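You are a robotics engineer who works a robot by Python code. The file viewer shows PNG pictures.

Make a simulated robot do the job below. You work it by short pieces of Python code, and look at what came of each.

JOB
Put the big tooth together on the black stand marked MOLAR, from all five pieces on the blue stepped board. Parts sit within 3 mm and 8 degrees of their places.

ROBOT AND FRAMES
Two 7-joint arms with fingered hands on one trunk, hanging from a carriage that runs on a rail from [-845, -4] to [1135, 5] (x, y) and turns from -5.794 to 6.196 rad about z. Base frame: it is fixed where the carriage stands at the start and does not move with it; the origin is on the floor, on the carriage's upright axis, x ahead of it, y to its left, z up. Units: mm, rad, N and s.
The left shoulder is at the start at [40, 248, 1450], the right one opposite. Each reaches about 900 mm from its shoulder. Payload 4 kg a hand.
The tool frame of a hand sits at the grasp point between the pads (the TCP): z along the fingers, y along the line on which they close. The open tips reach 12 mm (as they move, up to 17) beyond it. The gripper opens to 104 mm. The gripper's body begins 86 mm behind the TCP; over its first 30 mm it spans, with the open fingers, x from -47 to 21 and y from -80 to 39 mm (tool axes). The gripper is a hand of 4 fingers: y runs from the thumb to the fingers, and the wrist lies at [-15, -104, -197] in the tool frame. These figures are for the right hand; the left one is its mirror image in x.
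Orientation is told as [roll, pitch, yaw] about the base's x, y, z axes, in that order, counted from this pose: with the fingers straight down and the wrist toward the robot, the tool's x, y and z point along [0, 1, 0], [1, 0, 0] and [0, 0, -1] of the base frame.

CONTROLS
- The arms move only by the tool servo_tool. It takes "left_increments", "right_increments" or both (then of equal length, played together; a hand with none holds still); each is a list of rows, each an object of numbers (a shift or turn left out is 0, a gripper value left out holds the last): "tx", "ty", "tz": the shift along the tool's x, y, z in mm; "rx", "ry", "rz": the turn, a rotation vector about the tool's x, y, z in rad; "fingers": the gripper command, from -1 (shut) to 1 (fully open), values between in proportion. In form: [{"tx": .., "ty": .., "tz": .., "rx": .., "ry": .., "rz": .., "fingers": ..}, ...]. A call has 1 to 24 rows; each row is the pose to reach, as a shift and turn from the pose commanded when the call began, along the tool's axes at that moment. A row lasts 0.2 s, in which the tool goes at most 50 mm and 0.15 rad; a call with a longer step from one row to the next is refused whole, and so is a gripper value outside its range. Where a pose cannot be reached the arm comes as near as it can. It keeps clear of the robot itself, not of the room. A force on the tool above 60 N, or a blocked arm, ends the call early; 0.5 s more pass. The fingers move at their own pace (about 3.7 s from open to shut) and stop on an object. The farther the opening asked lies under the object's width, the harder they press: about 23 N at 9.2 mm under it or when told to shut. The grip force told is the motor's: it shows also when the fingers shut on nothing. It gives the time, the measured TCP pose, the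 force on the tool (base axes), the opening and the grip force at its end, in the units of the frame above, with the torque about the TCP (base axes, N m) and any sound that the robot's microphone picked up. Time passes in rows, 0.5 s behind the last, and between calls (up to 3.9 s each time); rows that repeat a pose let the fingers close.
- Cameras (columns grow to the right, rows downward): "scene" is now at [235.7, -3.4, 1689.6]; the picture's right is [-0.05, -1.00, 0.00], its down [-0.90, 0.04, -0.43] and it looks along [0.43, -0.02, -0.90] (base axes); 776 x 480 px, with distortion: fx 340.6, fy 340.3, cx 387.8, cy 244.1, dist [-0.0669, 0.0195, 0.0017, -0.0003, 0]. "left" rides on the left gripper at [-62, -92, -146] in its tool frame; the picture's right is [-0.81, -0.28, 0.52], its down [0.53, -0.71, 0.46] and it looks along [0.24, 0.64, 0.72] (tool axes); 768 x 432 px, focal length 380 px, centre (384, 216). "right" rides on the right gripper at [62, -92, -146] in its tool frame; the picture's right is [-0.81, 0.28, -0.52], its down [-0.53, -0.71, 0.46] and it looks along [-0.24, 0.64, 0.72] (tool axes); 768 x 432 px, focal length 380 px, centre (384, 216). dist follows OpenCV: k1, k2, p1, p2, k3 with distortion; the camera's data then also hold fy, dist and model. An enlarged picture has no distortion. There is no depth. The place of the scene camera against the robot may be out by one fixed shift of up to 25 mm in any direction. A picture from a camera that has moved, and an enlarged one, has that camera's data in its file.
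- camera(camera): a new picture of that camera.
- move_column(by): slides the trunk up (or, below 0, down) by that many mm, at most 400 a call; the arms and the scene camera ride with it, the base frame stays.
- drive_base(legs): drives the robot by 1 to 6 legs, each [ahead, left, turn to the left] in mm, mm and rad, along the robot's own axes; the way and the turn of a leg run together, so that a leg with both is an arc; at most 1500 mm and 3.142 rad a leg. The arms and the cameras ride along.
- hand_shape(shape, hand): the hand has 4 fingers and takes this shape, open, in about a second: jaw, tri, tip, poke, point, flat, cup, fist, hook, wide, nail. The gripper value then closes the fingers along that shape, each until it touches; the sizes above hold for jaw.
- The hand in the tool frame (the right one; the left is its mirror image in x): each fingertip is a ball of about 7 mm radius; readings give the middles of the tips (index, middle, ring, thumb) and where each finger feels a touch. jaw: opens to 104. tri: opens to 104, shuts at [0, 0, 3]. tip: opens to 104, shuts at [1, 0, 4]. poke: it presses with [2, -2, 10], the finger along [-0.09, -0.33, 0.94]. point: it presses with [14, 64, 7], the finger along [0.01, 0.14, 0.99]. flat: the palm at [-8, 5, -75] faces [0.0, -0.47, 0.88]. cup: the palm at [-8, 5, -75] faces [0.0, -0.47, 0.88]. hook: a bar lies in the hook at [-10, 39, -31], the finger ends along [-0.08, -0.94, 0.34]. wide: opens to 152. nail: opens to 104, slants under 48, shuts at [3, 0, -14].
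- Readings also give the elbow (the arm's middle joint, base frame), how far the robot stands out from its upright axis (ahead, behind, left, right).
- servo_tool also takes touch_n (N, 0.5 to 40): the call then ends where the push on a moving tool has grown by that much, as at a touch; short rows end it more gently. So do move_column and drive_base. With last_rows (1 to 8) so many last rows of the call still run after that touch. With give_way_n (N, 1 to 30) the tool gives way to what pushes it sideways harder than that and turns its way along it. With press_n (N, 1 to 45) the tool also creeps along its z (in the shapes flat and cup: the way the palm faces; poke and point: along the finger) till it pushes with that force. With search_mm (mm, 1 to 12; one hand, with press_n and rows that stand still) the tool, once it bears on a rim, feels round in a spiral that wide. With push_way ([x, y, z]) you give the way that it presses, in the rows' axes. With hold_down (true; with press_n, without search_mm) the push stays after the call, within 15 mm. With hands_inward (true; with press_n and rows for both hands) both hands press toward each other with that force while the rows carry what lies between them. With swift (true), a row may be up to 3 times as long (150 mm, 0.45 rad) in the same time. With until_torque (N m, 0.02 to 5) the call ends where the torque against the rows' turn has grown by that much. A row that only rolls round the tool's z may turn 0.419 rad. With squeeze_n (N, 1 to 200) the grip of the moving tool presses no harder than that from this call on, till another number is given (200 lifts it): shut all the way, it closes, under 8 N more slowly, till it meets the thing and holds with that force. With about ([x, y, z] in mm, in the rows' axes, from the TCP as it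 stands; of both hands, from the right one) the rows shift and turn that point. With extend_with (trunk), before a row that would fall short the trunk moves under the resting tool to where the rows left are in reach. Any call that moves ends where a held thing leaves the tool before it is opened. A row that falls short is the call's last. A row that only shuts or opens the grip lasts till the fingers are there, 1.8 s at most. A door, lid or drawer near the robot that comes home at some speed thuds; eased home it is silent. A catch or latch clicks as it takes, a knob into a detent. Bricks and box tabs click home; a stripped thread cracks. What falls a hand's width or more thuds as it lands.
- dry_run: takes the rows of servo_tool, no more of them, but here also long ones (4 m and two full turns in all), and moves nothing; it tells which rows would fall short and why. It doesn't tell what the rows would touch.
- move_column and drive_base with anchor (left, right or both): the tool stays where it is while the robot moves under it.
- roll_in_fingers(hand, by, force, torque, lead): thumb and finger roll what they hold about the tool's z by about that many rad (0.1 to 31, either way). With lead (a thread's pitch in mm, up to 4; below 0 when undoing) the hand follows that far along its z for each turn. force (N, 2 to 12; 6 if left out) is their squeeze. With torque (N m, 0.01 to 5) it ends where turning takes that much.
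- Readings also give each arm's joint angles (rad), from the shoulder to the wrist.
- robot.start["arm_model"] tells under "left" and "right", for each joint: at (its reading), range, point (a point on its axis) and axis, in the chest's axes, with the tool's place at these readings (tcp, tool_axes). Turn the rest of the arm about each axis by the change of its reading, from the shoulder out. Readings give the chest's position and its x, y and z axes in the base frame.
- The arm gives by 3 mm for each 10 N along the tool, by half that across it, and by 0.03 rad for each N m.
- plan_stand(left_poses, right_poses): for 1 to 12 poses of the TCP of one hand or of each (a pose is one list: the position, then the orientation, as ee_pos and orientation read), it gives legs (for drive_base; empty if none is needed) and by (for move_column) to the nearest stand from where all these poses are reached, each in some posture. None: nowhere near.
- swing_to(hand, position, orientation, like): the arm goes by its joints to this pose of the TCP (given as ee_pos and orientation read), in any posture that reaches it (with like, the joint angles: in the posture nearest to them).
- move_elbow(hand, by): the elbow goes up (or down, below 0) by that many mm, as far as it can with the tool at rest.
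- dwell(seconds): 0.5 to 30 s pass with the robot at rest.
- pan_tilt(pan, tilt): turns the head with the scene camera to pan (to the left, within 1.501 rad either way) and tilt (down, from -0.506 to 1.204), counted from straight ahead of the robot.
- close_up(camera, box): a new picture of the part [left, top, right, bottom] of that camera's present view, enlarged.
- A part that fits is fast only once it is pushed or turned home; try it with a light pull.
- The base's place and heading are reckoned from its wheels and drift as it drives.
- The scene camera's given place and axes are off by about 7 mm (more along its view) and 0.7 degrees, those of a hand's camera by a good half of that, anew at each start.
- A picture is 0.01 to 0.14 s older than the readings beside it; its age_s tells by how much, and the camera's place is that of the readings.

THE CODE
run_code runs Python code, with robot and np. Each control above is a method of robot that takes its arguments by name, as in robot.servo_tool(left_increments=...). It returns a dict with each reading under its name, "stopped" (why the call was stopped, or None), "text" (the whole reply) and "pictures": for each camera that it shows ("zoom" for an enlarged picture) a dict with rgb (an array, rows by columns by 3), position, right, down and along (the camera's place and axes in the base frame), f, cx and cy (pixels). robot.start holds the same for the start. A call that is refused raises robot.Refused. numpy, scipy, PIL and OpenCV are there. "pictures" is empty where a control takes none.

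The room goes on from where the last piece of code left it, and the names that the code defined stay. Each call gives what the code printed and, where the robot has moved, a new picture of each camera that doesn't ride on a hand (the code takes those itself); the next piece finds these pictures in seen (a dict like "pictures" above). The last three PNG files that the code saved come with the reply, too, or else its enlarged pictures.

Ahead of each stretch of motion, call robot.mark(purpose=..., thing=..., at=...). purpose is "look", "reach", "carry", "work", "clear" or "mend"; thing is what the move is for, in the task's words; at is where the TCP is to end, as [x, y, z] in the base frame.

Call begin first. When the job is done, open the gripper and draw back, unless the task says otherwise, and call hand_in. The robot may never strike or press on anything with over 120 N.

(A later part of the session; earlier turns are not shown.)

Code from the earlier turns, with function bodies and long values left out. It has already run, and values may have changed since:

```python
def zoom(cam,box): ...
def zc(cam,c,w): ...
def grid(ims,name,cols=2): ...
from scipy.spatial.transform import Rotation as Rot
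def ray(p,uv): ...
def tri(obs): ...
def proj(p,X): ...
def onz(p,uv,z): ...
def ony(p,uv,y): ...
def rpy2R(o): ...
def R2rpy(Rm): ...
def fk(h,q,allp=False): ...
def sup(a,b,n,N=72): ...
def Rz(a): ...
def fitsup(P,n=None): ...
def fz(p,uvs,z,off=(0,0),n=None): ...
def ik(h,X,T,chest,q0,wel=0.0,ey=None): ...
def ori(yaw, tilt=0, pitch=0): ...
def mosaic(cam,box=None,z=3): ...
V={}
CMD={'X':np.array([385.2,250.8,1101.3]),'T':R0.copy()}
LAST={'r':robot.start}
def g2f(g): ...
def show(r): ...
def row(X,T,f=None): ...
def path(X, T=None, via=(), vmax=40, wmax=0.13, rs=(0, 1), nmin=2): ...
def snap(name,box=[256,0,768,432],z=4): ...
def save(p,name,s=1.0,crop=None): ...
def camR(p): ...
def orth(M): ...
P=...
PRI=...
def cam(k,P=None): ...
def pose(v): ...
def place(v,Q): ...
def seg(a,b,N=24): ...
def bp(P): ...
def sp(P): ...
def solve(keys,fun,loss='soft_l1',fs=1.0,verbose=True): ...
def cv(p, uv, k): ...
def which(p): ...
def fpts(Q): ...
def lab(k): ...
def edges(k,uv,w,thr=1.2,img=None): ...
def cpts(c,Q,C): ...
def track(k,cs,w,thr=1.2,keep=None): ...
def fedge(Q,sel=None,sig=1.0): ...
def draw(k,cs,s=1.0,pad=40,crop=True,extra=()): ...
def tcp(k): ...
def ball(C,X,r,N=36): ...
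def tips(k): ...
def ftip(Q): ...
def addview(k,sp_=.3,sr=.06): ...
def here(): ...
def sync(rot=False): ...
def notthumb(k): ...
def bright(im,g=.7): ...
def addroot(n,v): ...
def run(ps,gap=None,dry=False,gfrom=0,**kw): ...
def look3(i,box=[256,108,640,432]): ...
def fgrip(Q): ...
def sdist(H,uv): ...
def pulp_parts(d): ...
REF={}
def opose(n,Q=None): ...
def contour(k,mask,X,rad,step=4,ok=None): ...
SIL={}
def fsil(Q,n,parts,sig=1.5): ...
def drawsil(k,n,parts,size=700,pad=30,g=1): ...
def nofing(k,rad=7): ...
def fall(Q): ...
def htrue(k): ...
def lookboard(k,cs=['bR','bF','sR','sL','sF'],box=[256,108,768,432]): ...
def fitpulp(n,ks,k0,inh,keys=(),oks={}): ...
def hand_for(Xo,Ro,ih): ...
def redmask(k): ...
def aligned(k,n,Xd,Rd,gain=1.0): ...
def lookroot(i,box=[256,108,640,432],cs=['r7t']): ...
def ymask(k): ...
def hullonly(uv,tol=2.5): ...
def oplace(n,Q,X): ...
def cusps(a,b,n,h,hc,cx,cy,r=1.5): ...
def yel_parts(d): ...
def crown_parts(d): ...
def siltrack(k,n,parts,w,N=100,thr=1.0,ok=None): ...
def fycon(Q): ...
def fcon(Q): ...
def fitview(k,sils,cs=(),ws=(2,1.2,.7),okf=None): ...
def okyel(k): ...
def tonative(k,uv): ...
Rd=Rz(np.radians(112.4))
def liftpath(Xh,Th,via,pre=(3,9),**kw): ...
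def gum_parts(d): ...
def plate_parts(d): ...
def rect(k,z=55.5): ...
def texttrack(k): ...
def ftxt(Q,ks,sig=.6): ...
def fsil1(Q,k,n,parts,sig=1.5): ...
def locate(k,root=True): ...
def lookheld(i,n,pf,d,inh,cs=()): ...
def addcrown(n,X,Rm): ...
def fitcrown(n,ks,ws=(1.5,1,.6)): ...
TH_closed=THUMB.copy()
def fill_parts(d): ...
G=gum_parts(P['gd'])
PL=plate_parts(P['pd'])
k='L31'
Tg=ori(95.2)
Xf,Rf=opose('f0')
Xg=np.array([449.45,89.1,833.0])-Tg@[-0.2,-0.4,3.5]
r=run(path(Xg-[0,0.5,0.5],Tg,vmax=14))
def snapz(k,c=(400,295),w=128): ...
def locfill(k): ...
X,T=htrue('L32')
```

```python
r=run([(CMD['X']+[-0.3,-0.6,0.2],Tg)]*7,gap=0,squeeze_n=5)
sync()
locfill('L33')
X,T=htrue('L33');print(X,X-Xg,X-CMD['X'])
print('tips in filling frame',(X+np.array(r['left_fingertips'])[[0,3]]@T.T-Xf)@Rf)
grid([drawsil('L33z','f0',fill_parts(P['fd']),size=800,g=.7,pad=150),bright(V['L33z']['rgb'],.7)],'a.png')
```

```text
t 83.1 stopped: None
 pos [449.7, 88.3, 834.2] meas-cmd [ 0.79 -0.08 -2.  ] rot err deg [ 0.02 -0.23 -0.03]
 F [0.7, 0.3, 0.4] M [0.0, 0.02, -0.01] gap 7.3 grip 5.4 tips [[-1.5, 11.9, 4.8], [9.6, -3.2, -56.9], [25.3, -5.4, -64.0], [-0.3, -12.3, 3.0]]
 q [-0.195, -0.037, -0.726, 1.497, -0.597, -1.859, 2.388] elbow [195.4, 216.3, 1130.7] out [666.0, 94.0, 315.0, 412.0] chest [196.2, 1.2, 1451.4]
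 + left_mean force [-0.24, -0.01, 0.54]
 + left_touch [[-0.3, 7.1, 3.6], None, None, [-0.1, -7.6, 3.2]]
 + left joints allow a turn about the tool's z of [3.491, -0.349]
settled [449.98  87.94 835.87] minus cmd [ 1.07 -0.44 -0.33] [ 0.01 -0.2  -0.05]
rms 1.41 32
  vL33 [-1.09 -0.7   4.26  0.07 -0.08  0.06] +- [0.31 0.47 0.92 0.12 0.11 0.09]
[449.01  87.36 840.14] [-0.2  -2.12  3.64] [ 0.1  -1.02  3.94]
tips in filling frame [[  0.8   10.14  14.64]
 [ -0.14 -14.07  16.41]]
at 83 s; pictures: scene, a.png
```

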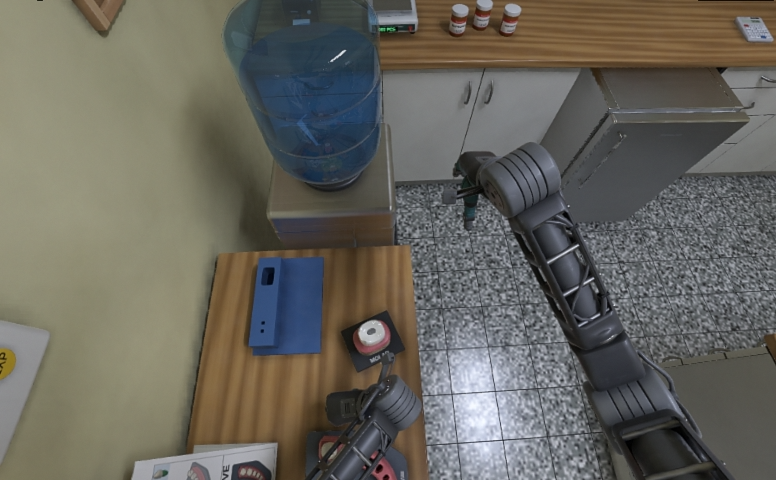

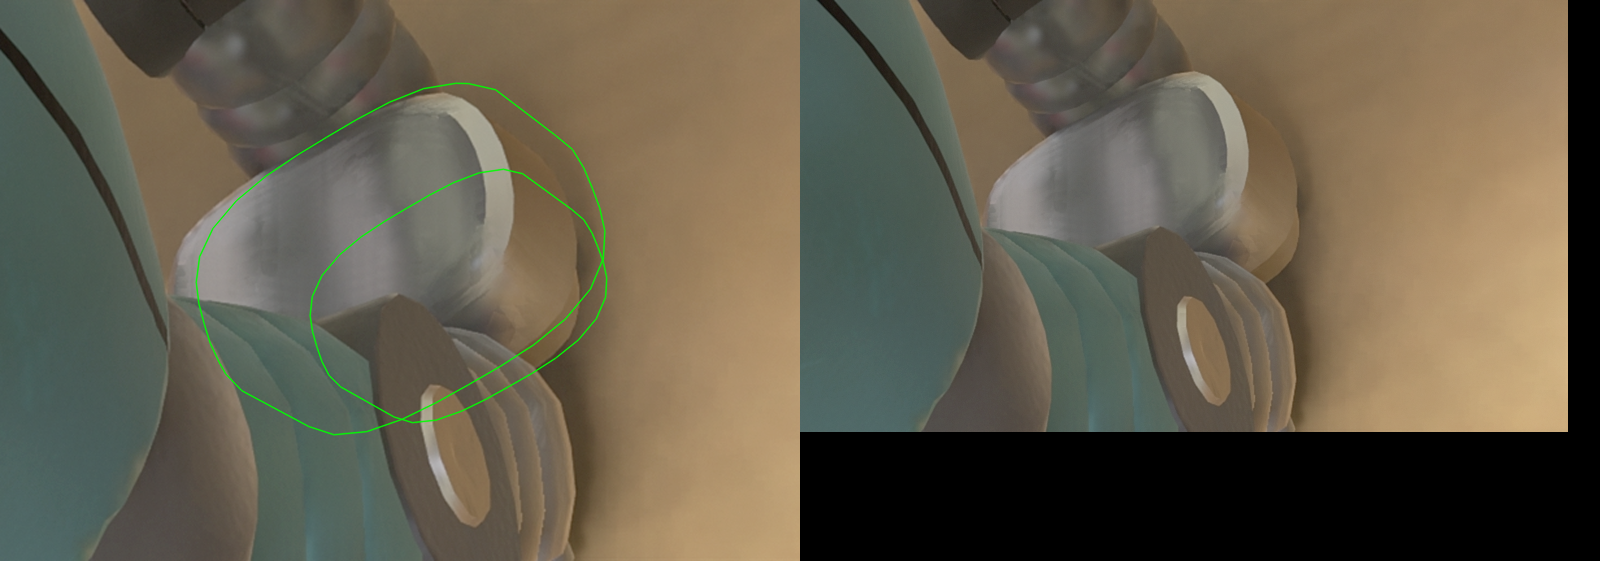

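```python
P['vL33z']=np.array([-0.5,1,0.3,0.05,-.04,.05])
FP=np.array([(985,220),(992,193),(1020,160),(1070,125),(1130,92),(1170,77),(1200,72),(1222,82),(1262,118),(1285,145),(1297,185),(1299,222),(1293,250),(1272,277)])-[800.,0]
REF['f33']=Rf.copy();P['f33']=np.r_[Xf,0,0,0];PRI['f33']=(P['f33'].copy(),np.array([3,3,.02,.02,.02,4]));SIL['L33z','f33']=FP
solve(['f33'],lambda Q:fsil(Q,'f33',fill_parts(Q['fd']),3))
X,T=htrue('L33z');Xo,Ro=opose('f33');Ro=Ro@Rz(np.pi);inh=(T.T@(Xo-X),T.T@Ro);print(inh)
HT=oplace('c30',P,np.array([0,0,35.]));Rdf=Rz(np.radians(113.3))
Xh,Th=hand_for(HT+[0,0,14],Rdf,inh);Xh=Xh-[0,1.6,1.0];print(Xh,np.degrees(R2rpy(Th)))
robot.mark(purpose='carry',thing='grey filling piece into the crown',at=(Xh-[0,0,19]).round(1).tolist())
ps=liftpath(Xh,Th,[CMD['X']+[0,0,150],Xh+[-25,10,35]],vmax=32,wmax=.142,rs=(0.03,1))
run(ps,dry=True);print(np.array([np.r_[X,X+T@[-62,-92,-146]] for X,T in ps]).round())
r=run(ps)
sync()
THUMB=TH_closed.copy()
def lookfill(i):
    k=f'L{i}';snap(k,[256,108,768,432],4);addview(k,1.5,.12);locate(k,root=False)
    snapz(k+'z');P['v'+k+'z']=P['v'+k].copy();n=f'f{i}'
    X,T=htrue(k);REF[n]=T@inh[1];P[n]=np.r_[X+T@inh[0],0,0,0]
    Xo,Ro=opose(n);print('if not slipped: offset',Rdf.T@(Xo-HT),'rot',np.degrees(Rot.from_matrix(Rdf.T@Ro).as_rotvec()),'true-cmd',X-CMD['X'])
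    grid([drawsil(k+'z',n,fill_parts(P['fd']),size=768,pad=300),draw(k+'z',['c30h'],768,crop=False),drawsil(k,'c30',crown_parts(P['cd']),size=600),drawsil(k,'gum',G+PL,size=600)],'a.png')
lookfill(34)
save(drawsil('L33z','f33',fill_parts(P['fd']),size=768,pad=300),'b.png')
```

```text
rms 0.66 20
  f33 [449.51  88.31 820.72   0.     0.     3.01] +- [0.12 0.12 0.02 0.02 0.02 1.42]
(array([ 0.13, -0.7 , 15.48]), array([[ 1.  , -0.04, -0.  ],
       [-0.04, -1.  ,  0.  ],
       [-0.  , -0.  , -1.  ]]))
[588.89  25.1  973.7 ] [-0.24 -0.04 20.93]
15 every row is in reach
left fingertips at the last pose, as now bent (base frame): [[600.0, 29.0, 968.0], [582.0, 33.0, 1030.0], [575.0, 48.0, 1037.0], [576.0, 21.0, 970.0]]
[[ 449.   88.  839.  519.    2.  985.]
 [ 449.   88.  845.  519.    2.  991.]
 [ 449.   88.  858.  519.    2. 1004.]
 [ 452.   87.  882.  520.   -0. 1028.]
 [ 460.   83.  912.  522.   -8. 1058.]
 [ 472.   78.  938.  522.  -21. 1084.]
 [ 485.   72.  955.  520.  -33. 1101.]
 [ 498.   66.  967.  518.  -43. 1114.]
 [ 511.   60.  976.  516.  -51. 1122.]
 [ 524.   54.  983.  514.  -56. 1129.]
 [ 538.   48.  987.  513.  -60. 1133.]
 [ 552.   41.  988.  513.  -62. 1134.]
 [ 568.   34.  987.  515.  -63. 1133.]
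 [ 582.   28.  981.  520.  -64. 1127.]
 [ 589.   25.  974.  525.  -65. 1120.]]
t 86.6 stopped: None
 pos [587.9, 26.3, 973.5] meas-cmd [-0.99  1.2  -0.2 ] rot err deg [-0.21 -0.04 -0.13]
 F [-0.8, 0.9, 0.1] M [-0.04, -0.01, 0.0] gap 8.1 grip 4.8 tips [[-1.5, 11.9, 4.8], [9.6, -2.7, -56.8], [25.3, -5.4, -64.0], [-0.8, -12.6, 2.7]]
 q [0.08, 0.211, -0.93, 1.894, -0.429, -1.585, 1.274] elbow [279.5, 290.1, 1133.3] out [666.0, 94.0, 362.0, 412.0] chest [196.2, 1.3, 1451.2]
 + left_touch [[-1.0, 7.3, 4.2], None, None, [-1.4, -8.2, 2.8]]
 + left joints allow a turn about the tool's z of [4.887, -0.873]
settled [586.8   25.96 974.44] minus cmd [-2.09  0.86  0.74] [-0.25  0.05 -0.15]
rms 0.51 101
  vL34 [-0.01  1.47  0.06  0.14  0.05 -0.02] +- [0.34 0.35 0.24 0.07 0.07 0.07]
if not slipped: offset [ 1.83  1.62 13.97] rot [ 0.14  0.06 -0.17] true-cmd [-2.19  2.67  0.97]
at 87 s; pictures: scene, a.png, b.png
```

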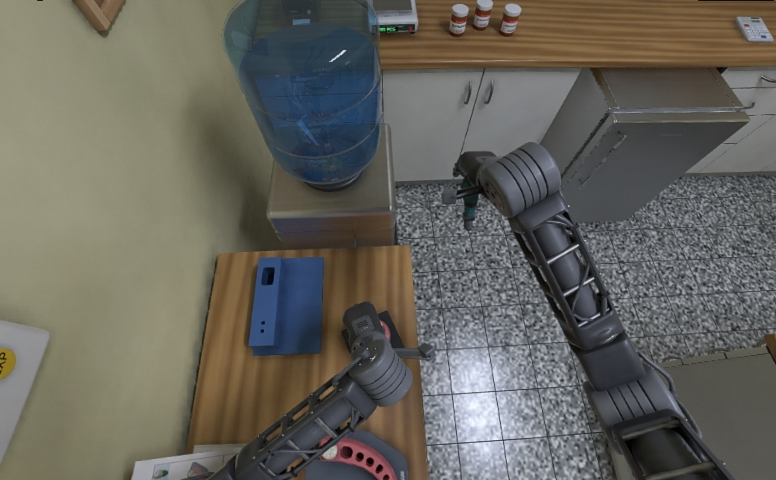

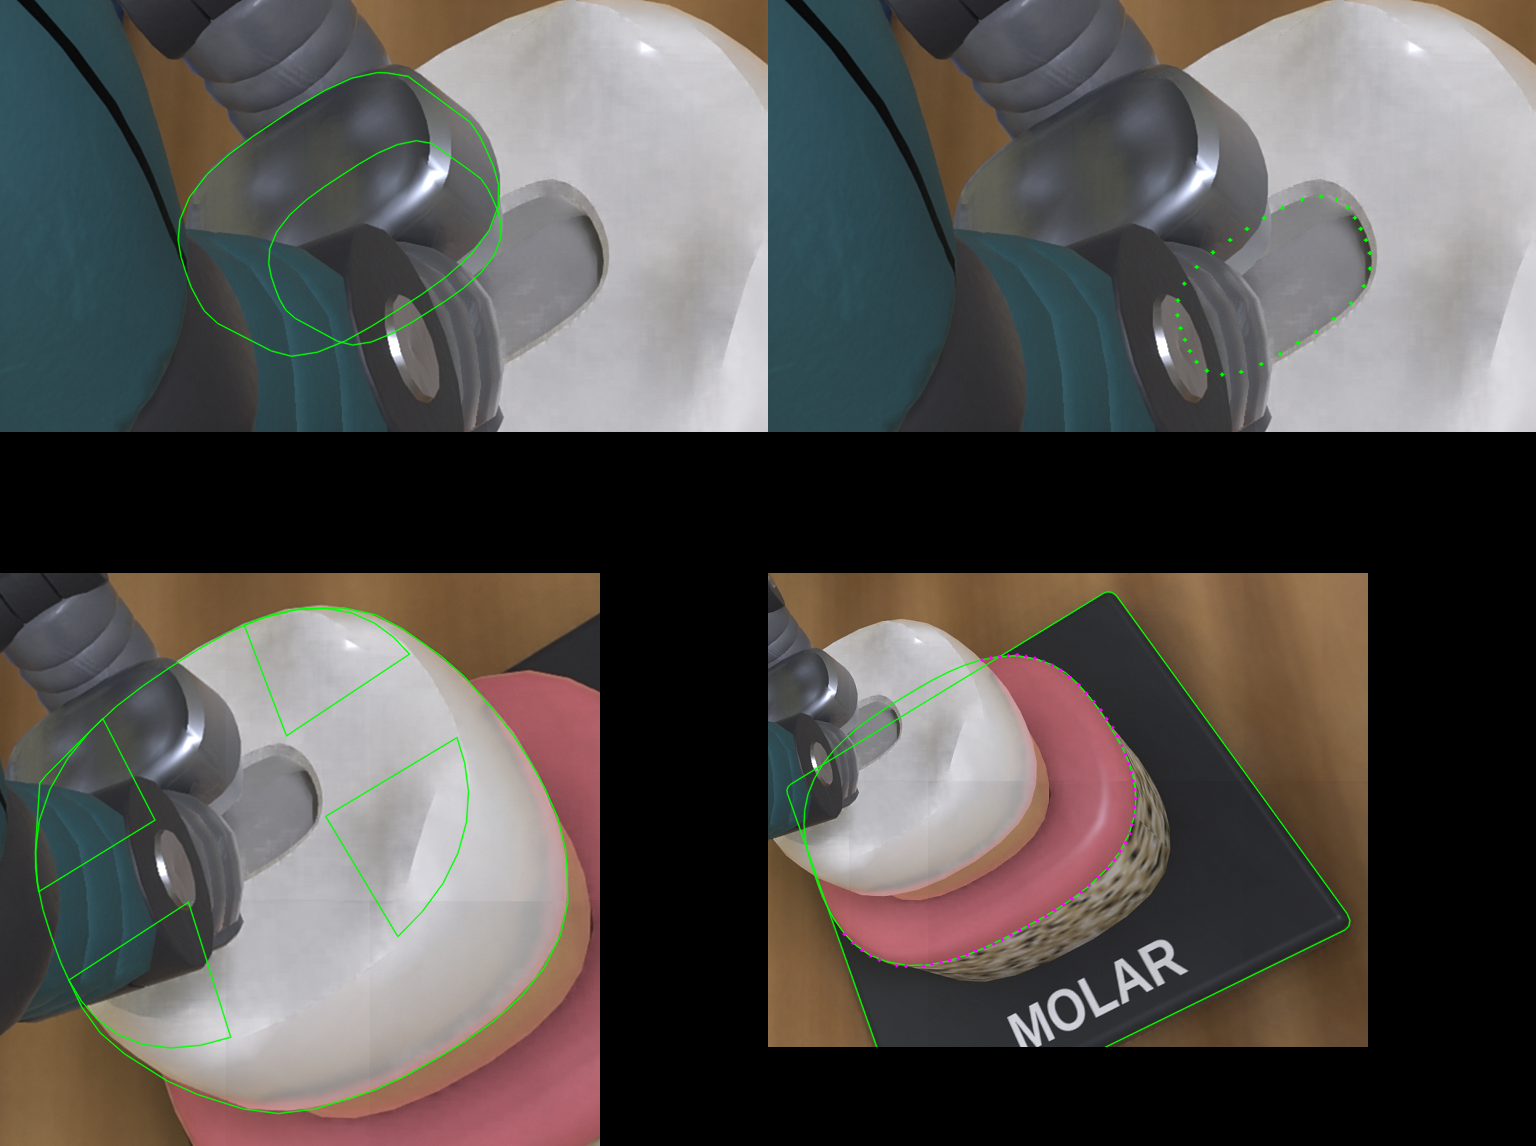

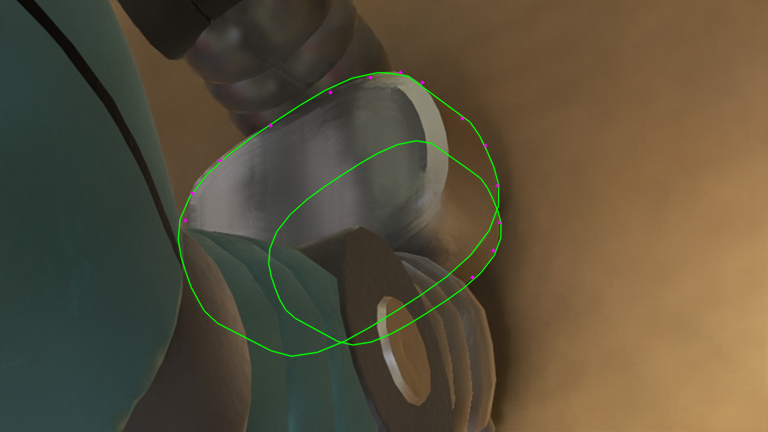

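```python
Xo,Ro=opose('f34');d=HT-Xo;X=CMD['X']+0.75*np.r_[d[:2],0];T=Rz(np.radians(-0.7))@CMD['T']
r=run([(X-[0,0,z],T) for z in (3,7,10.5,12)])
sync();lookfill(35)
```

```text
t 87.6 stopped: None
 pos [589.8, 25.2, 962.2] meas-cmd [-0.75  0.88  0.5 ] rot err deg [-0.3  -0.13 -0.01]
 F [-0.4, -0.2, 0.2] M [-0.01, 0.03, 0.0] gap 7.4 grip 4.9 tips [[-1.5, 11.9, 4.8], [9.6, -2.7, -56.8], [25.3, -5.4, -64.0], [-0.8, -12.6, 2.7]]
 q [0.08, 0.209, -0.932, 1.859, -0.429, -1.55, 1.283] elbow [279.5, 290.1, 1133.3] out [666.0, 94.0, 360.0, 412.0] chest [196.2, 1.2, 1451.2]
 + left_touch [[-0.5, 7.7, 4.5], None, None, [-1.0, -8.3, 3.5]]
 + left joints allow a turn about the tool's z of [4.712, -0.873]
settled [589.56  25.66 963.23] minus cmd [-0.99  1.34  1.53] [-0.2   0.05  0.06]
rms 0.5 99
  vL35 [-0.4   0.25 -0.14  0.08  0.02 -0.02] +- [0.34 0.33 0.23 0.07 0.07 0.07]
if not slipped: offset [-0.67  0.04  2.49] rot [ 0.12  0.08 -0.66] true-cmd [-1.41  1.77  1.49]
at 88 s; pictures: scene, a.png
```

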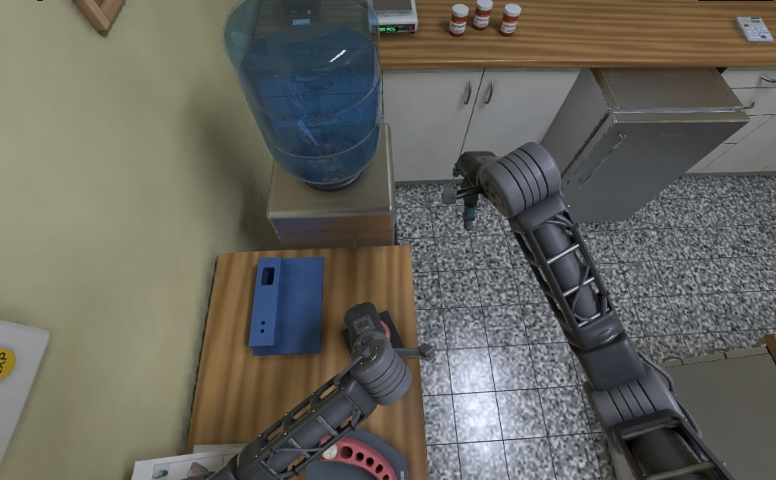

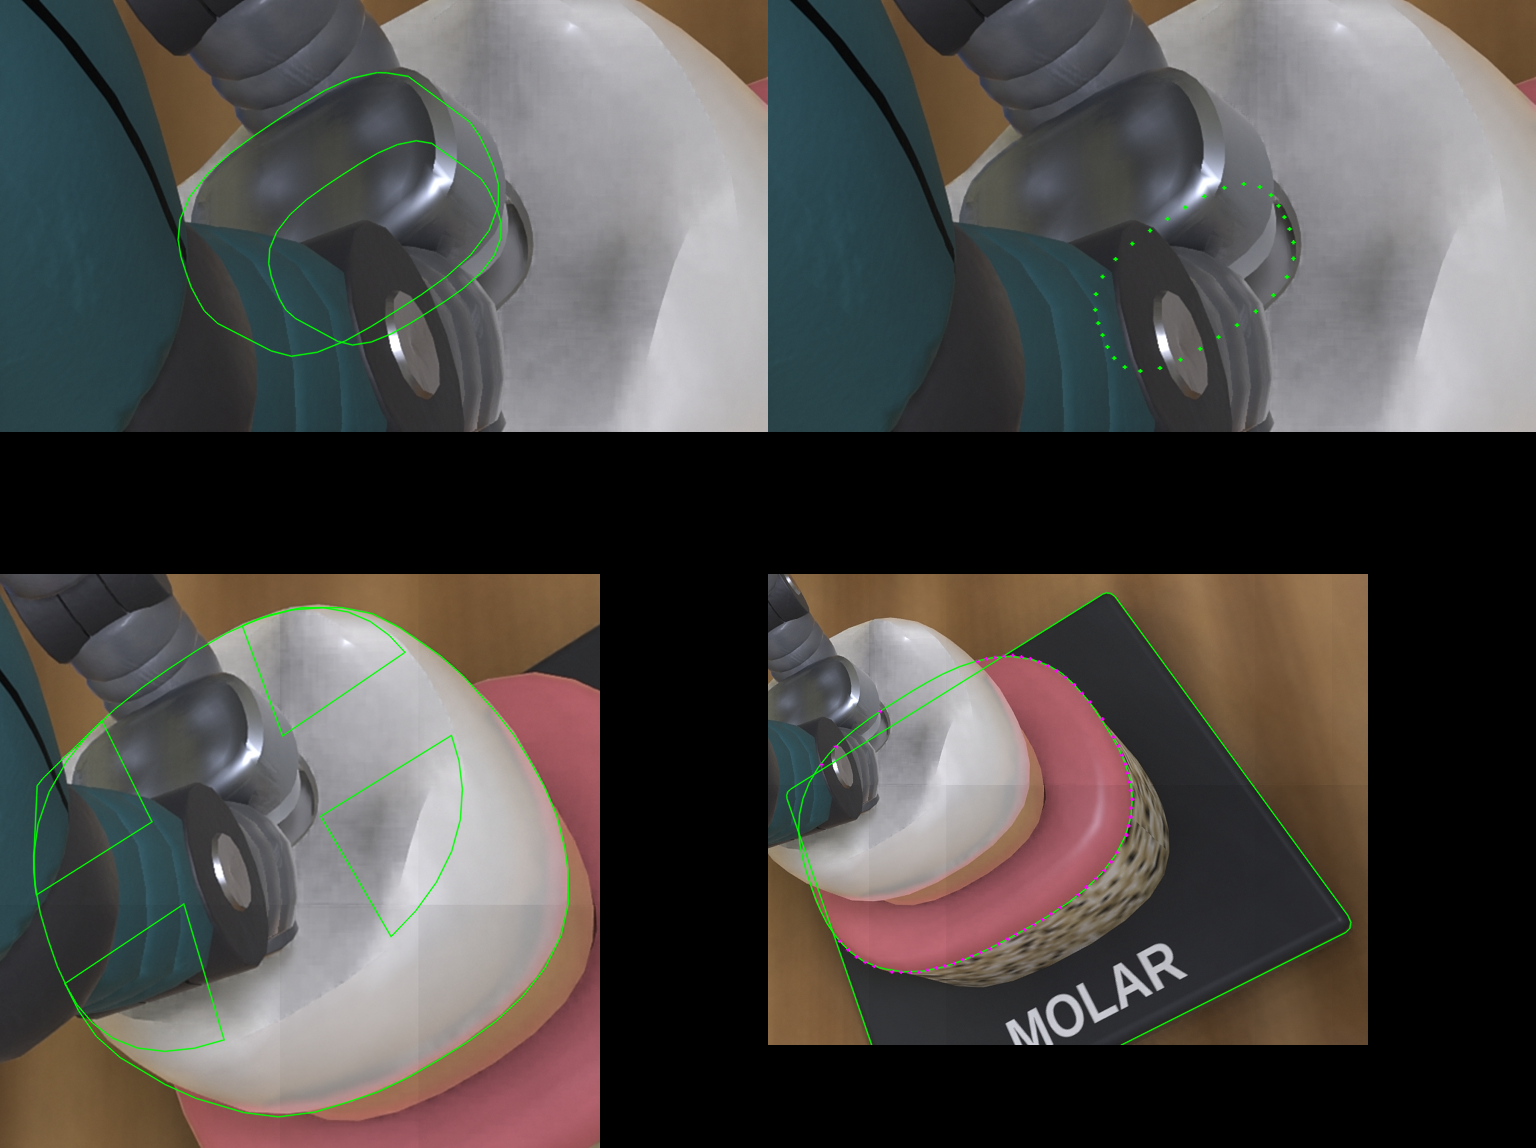

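```python
X=CMD['X']+Rdf@[1.2,-0.2,0];T=CMD['T']
r=run([(X-[0,0,z],T) for z in (0.8,2.5,4.5,6.5,8,9,10)],touch_n=2.5)
sync();lookfill(36)
```

```text
t 89.2 stopped: stopped in row 6 (left hand): the force on the tool changed by as much as was asked; the commanded pose now lies on the row's line, as far along as the tool got
 pos [590.4, 25.7, 956.0] meas-cmd [ 0.14  0.2  -0.67] rot err deg [-0.3  -0.13  0.11]
 F [-0.3, -0.2, 0.8] M [0.01, 0.0, 0.0] gap 7.3 grip 5.1 tips [[-1.5, 11.9, 4.8], [9.6, -2.7, -56.8], [25.3, -5.4, -64.0], [-1.1, -13.6, 2.3]]
 q [0.087, 0.218, -0.941, 1.848, -0.422, -1.541, 1.299] elbow [285.6, 296.4, 1131.8] out [666.0, 94.0, 363.0, 412.0] chest [196.7, 1.2, 1450.3]
 + left_touch [[-2.0, 7.8, 6.1], None, None, [-0.4, -8.5, 3.9]]
 + left joints allow a turn about the tool's z of [4.712, -0.873]
 + stopped in row 6 (left hand) the force on the tool changed by as much as was asked; the commanded pose now lies on the row's line, as far along as the tool got
settled [590.54  26.84 957.02] minus cmd [0.29 1.34 0.35] [-0.28 -0.05  0.05]
rms 0.56 98
  vL36 [-0.87  0.35  0.25  0.12  0.05 -0.04] +- [0.33 0.33 0.24 0.07 0.07 0.07]
if not slipped: offset [ 0.36 -0.94 -3.31] rot [ 0.06  0.15 -0.69] true-cmd [-0.65  1.94  0.72]
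at 89 s; pictures: scene, a.png
```

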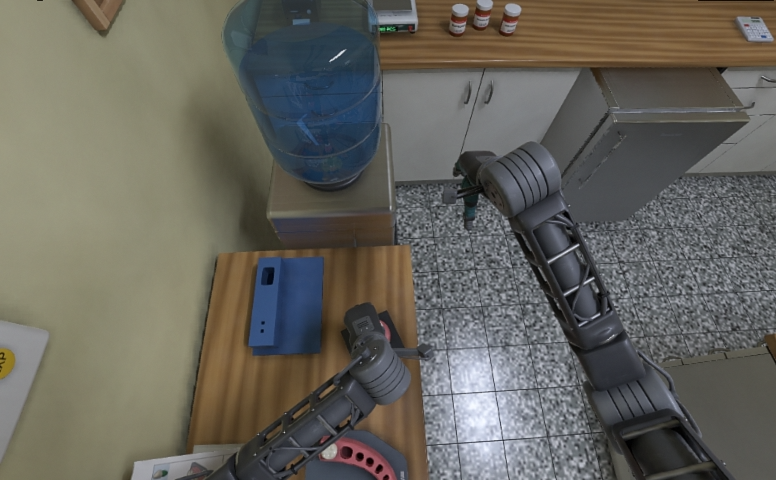

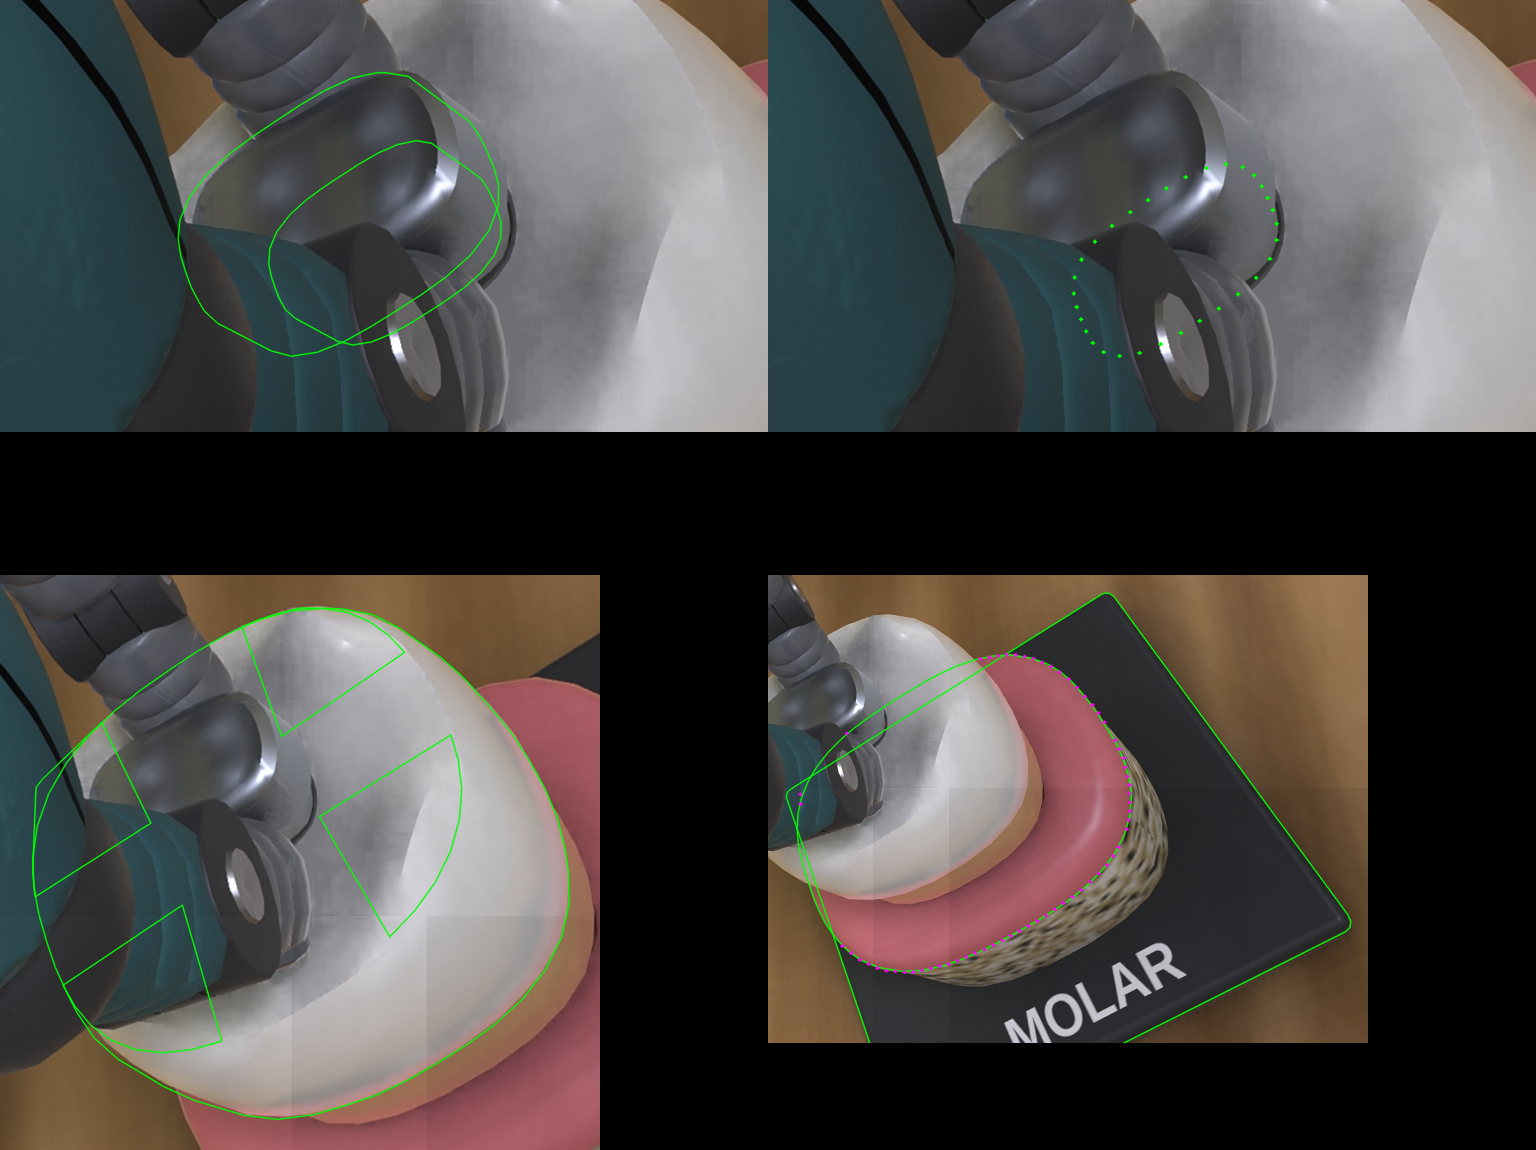

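```python
X=CMD['X'].copy();T=CMD['T']
robot.mark(purpose='clear',thing='grey filling piece',at=(X+[0,0,28]).round(1).tolist())
r=run([(X+[0,0,z],T) for z in (0.5,1.2,3,9,19,28)],gap=44)
sync();lookfill(37)
REF['fN']=opose('c30')[1];P['fN']=np.r_[oplace('c30',P,np.array([0,0,35-7.7])),0,0,0]
V['L37y']=zc('left',(420,305),128);P['vL37y']=P['vL37']
grid([drawsil('L37y','fN',fill_parts(P['fd']),size=768,pad=300),V['L37y'],drawsil('L37','c30',crown_parts(P['cd']),size=700)],'a.png')
```

```text
t 91.8 stopped: None
 pos [589.7, 27.0, 983.8] meas-cmd [-0.56  1.5  -0.87] rot err deg [-0.3  -0.13  0.11]
 F [0.3, 0.8, -0.2] M [-0.03, -0.01, -0.01] gap 43.9 grip 0.1 tips [[0.7, 28.9, 3.7], [9.0, -4.5, -47.3], [24.9, -7.4, -56.0], [0.0, -29.9, 2.9]]
 q [0.082, 0.204, -0.918, 1.916, -0.426, -1.6, 1.244] elbow [281.4, 292.1, 1133.8] out [666.0, 94.0, 361.0, 412.0] chest [197.4, -0.3, 1451.2]
 + left joints allow a turn about the tool's z of [4.712, -0.873]
settled [589.41  25.9  984.73] minus cmd [-0.84  0.4   0.06] [-0.26 -0.03  0.23]
rms 0.5 101
  vL37 [-0.1   1.49  0.14  0.1   0.09 -0.14] +- [0.37 0.36 0.25 0.07 0.07 0.07]
if not slipped: offset [ 0.54 -0.66 24.22] rot [ 0.11  0.12 -0.61] true-cmd [-0.96  1.99  0.25]
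at 92 s; pictures: scene, a.png
```

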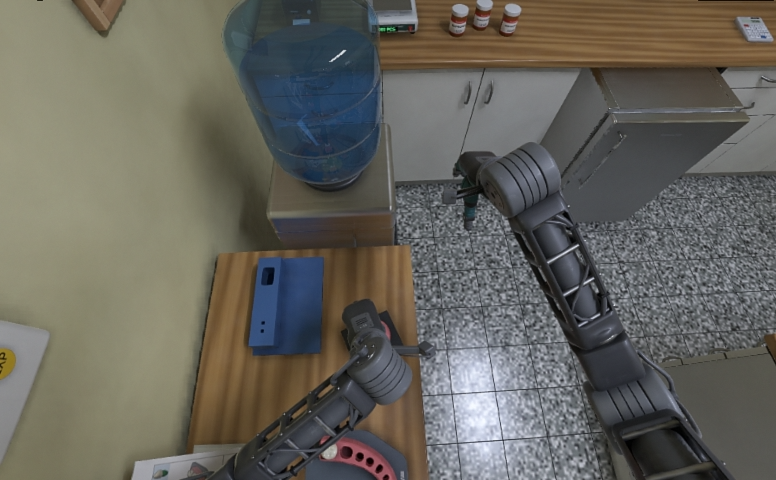

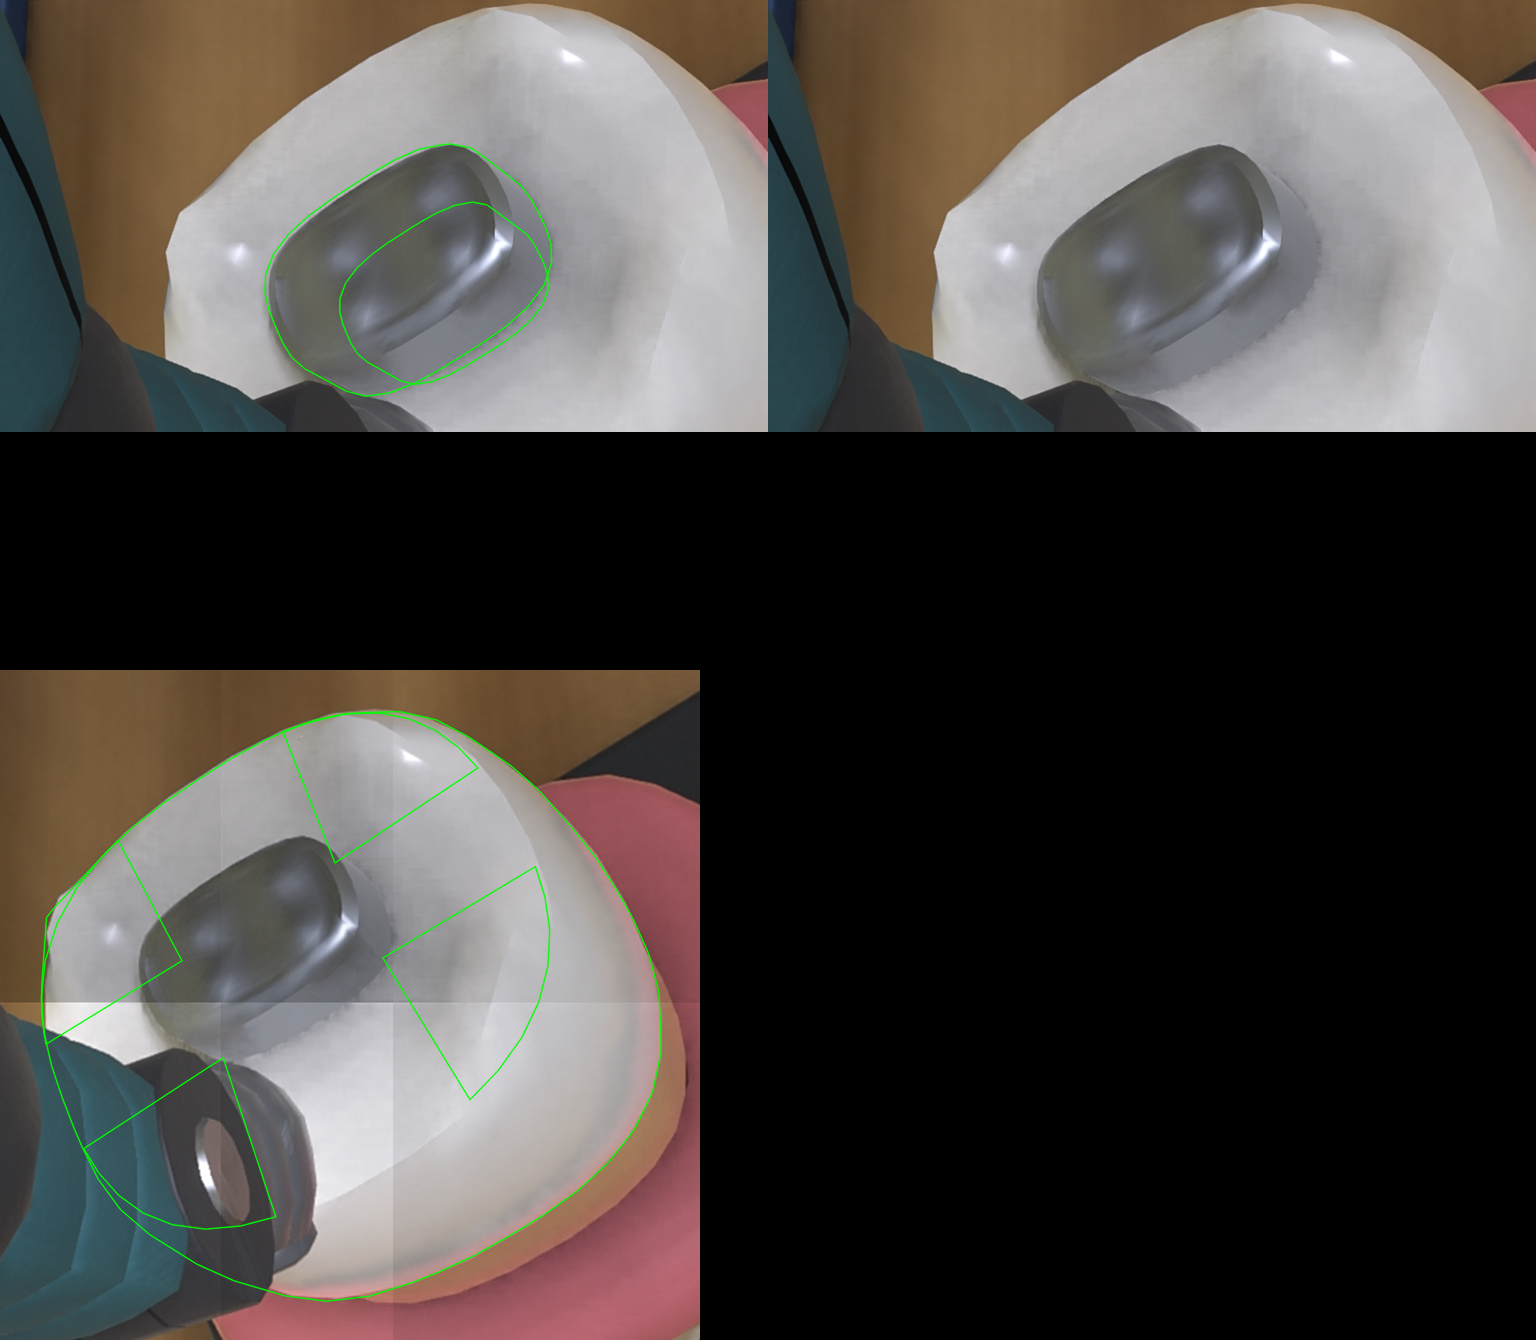

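```python
Xe=np.array([450,130,1000.])
robot.mark(purpose='clear',thing='finished big tooth',at=Xe.tolist())
ps=path(Xe,ori(5),via=[CMD['X']+[-30,20,20]],vmax=32)
run(ps,dry=True)
r=run(ps,gap=104)
sync()
snap('L38',[384,0,768,324],4);addview('L38',1.5,.12);locate('L38',root=False)
V['S38']=zc('scene',(372,338),100);P['vS38']=P['vS19'].copy();PRI['vS38']=(P['vS19'].copy(),np.array([1.5,1.5,1,.05,.05,.1]));locate('S38',root=False)
addcrown('c38',*opose('c30'));PRI['c38']=(P['c38'].copy(),np.array([3,3,3,3,3,4.]))
fitcrown('c38',['L38','S38'],ws=(1.5,1.2,1.2))
Xo,Ro=opose('c38');print('crown vs stand',Rd.T@(Xo-P['stand'][:3]),np.degrees(Rot.from_matrix(Rd.T@Ro).as_rotvec()))
c=tonative('L38',proj(cam('L38'),[588,27,925]));V['L38z']=zc('left',[float(c[0]),float(c[1])],230);P['vL38z']=P['vL38']
grid([V['L38z'],V['S38'],drawsil('L38z','fN',fill_parts(P['fd']),size=600,pad=90),drawsil('S38','fN',fill_parts(P['fd']),size=600,pad=90)],'a.png')
save(zoom('scene',[180,230,460,480]),'b.png')
```

```text
8 every row is in reach
left fingertips at the last pose, as now bent (base frame): [[478.0, 133.0, 995.0], [445.0, 139.0, 1046.0], [440.0, 155.0, 1054.0], [420.0, 128.0, 995.0]]
t 94.4 stopped: stopped in row 8 (left hand): the arm was blocked (forearm on something outside); the commanded pose is now the measured one
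 pos [482.4, 102.5, 1001.1] meas-cmd [-0.91 -2.06  0.32] rot err deg [-0.61 -0.24  2.45]
 F [-0.5, -0.1, -0.5] M [0.04, 0.01, 0.0] gap 102.6 grip 0.1 tips [[-0.6, 57.5, 3.4], [9.0, -4.5, -47.3], [24.9, -7.4, -56.0], [0.4, -59.7, 2.7]]
 q [-0.222, 0.588, -0.895, 2.339, -0.422, -1.461, 1.162] elbow [197.0, 408.2, 1173.0] out [666.0, 94.0, 487.0, 411.0] chest [197.1, 1.3, 1451.3]
 + left joints allow a turn about the tool's z of [5.585, -1.222]
 + the left forearm leant on something, up to 27 N 
 + stops so far 1
 + stopped in row 8 (left hand) the arm was blocked (forearm on something outside); the commanded pose is now the measured one
settled [ 482.59  103.43 1001.58] minus cmd [-0.73 -1.13  0.8 ] [-0.55 -0.18  2.31]
rms 0.43 105
  vL38 [-0.37  0.44  1.47  0.09 -0.02  0.02] +- [0.41 0.51 0.35 0.07 0.08 0.08]
rms 0.32 136
  vS38 [-0.87  0.03 -0.2   0.02  0.01 -0.08] +- [0.62 0.66 0.66 0.04 0.04 0.07]
rms 0.58 205
  c38 [587.84  26.68 910.17  -0.14   0.25  -0.62] +- [0.18 0.12 0.13 0.34 0.47 0.4 ]
rms 0.58 205
  c38 [587.83  26.69 910.17  -0.11   0.27  -0.61] +- [0.18 0.12 0.13 0.34 0.47 0.4 ]
crown vs stand [-1.03  1.14 18.83] [ 0.81 -0.36  0.45]
at 94 s; pictures: scene, a.png, b.png
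```

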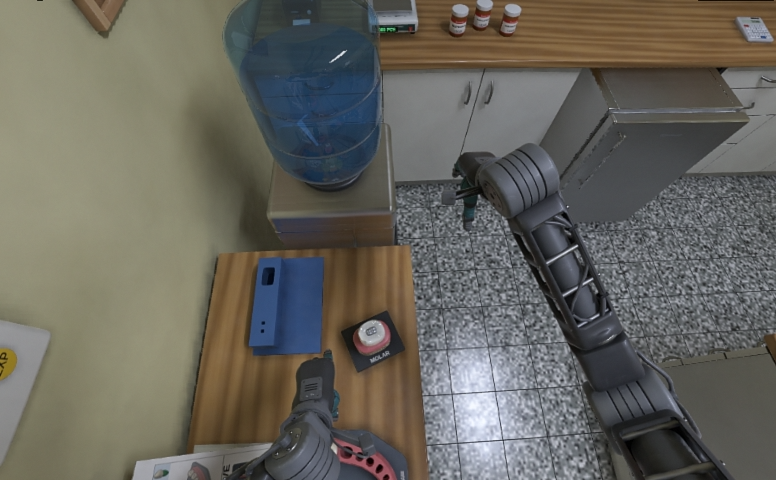

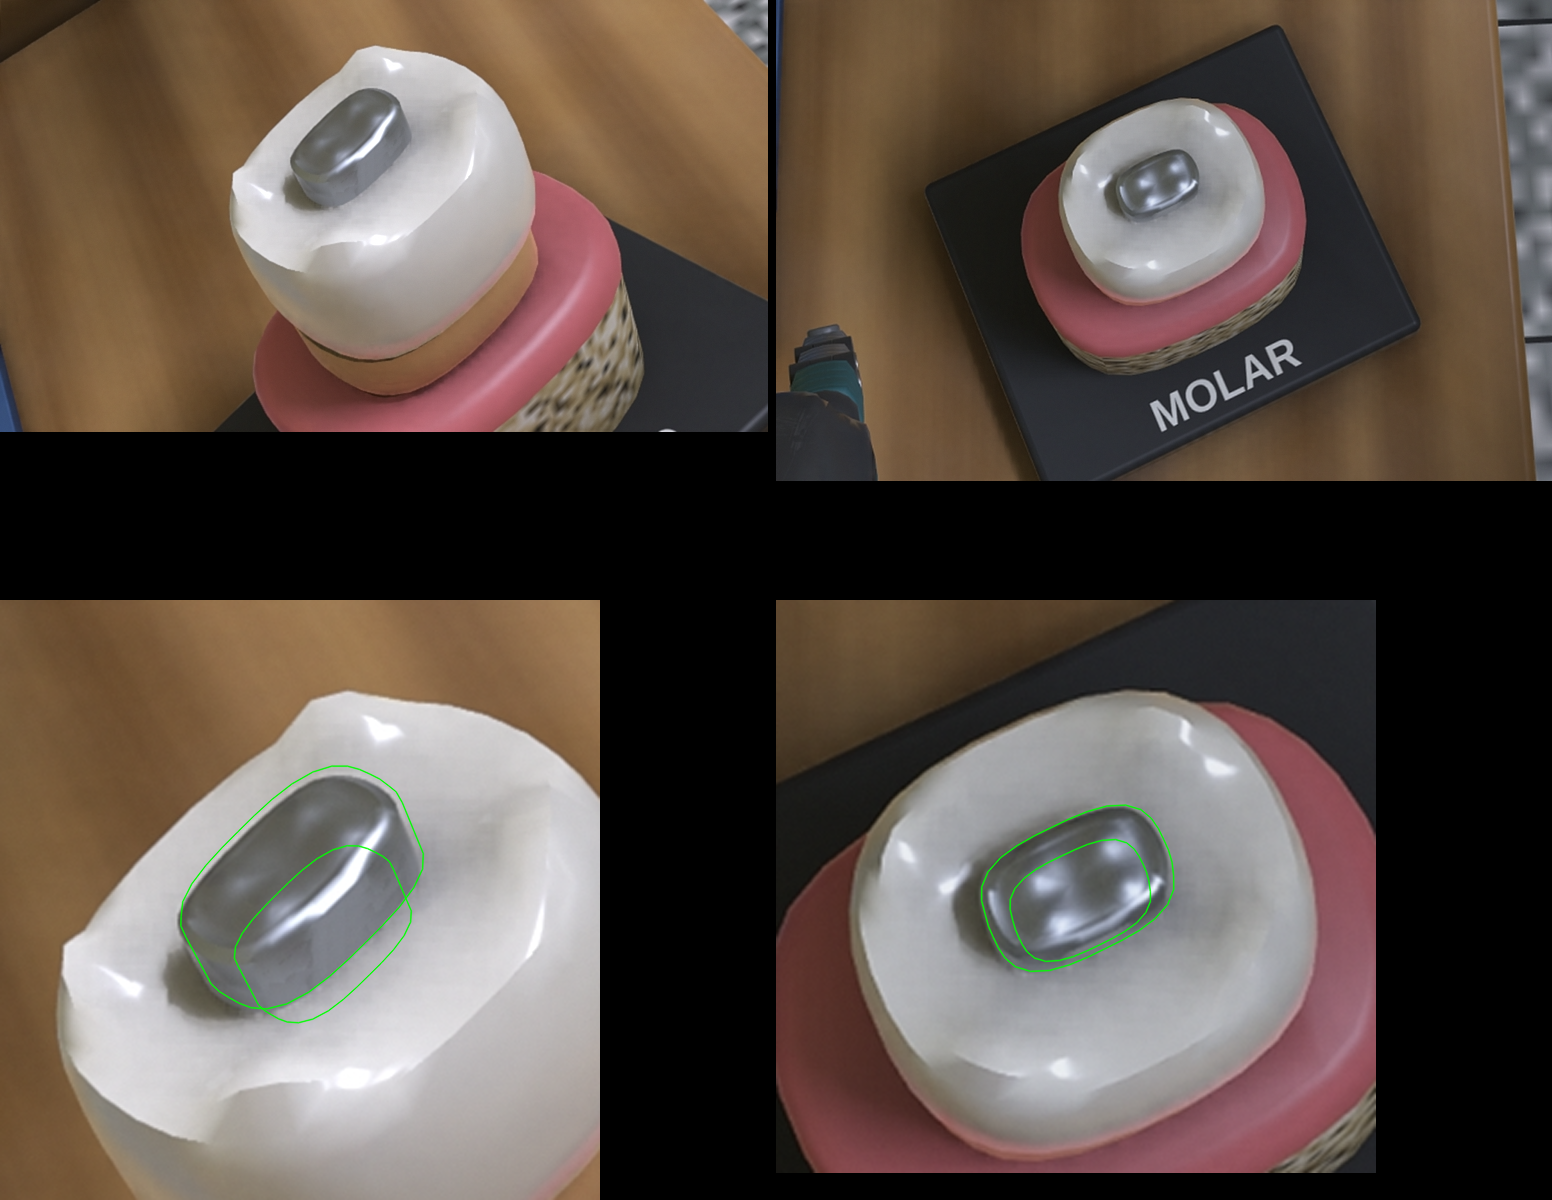

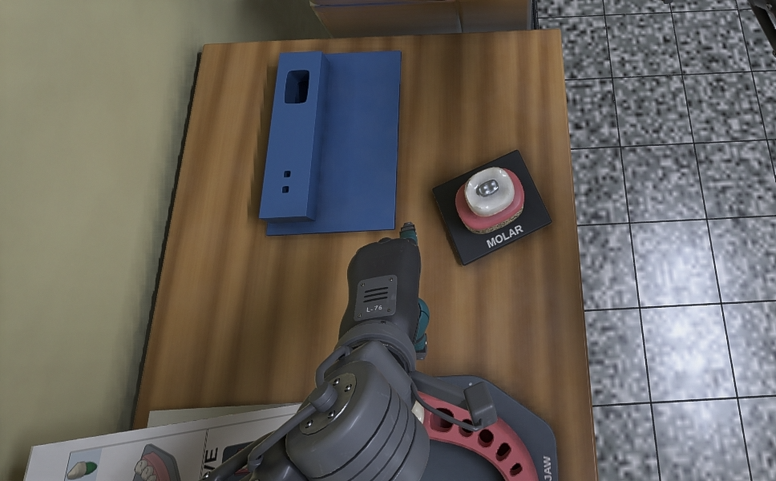

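```python
CMD['X']=np.array([482.5,103,1001.3]);CMD['T']=rpy2R(r['left_orientation'])
q0=np.array(r['left_joint angles'])
for ey in (408,370,330,290):
    q,e,el,w=ik('left',CMD['X'],CMD['T'],np.array(r['chest position']),q0,1,ey);print(q,round(e,1),el.round())
robot.mark(purpose='mend',thing='left elbow away from the wall',at=CMD['X'].tolist())
r=robot.move_elbow(hand='left',by=-32);show(r)
V['S39']=zc('scene',(372,338),100)
grid([V['S39'],zoom('scene',[0,300,200,480])],'a.png')
```

```text
[-0.21  0.59 -0.91  2.34 -0.42 -1.47  1.17] 0.0 [ 197.  409. 1170.]
[-0.38  0.45 -0.75  2.34 -0.49 -1.38  0.99] 0.0 [ 146.  371. 1163.]
[-0.51  0.31 -0.64  2.34 -0.55 -1.3   0.84] 0.0 [ 106.  331. 1164.]
[-0.6   0.18 -0.57  2.34 -0.58 -1.22  0.71] 0.0 [  77.  291. 1171.]
t 94.8 stopped: None
 pos [482.6, 102.3, 1001.1] meas-cmd [ 0.1 -0.7 -0.2] rot err deg [ 0.01 -0.11  0.  ]
 F [-0.4, -0.2, -0.5] M [-0.03, 0.0, -0.01] gap 102.6 grip 0.1 tips [[-0.6, 57.5, 3.4], [9.0, -4.5, -47.3], [24.9, -7.4, -56.0], [0.4, -59.7, 2.7]]
 q [-0.222, 0.588, -0.897, 2.339, -0.422, -1.461, 1.164] elbow [197.0, 408.2, 1173.0] out [666.0, 94.0, 487.0, 412.0] chest [197.2, 1.2, 1451.3]
 + left hand out of reach, approached as far as the arm can row 1
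 + stops so far 1
at 95 s; pictures: scene, a.png
```

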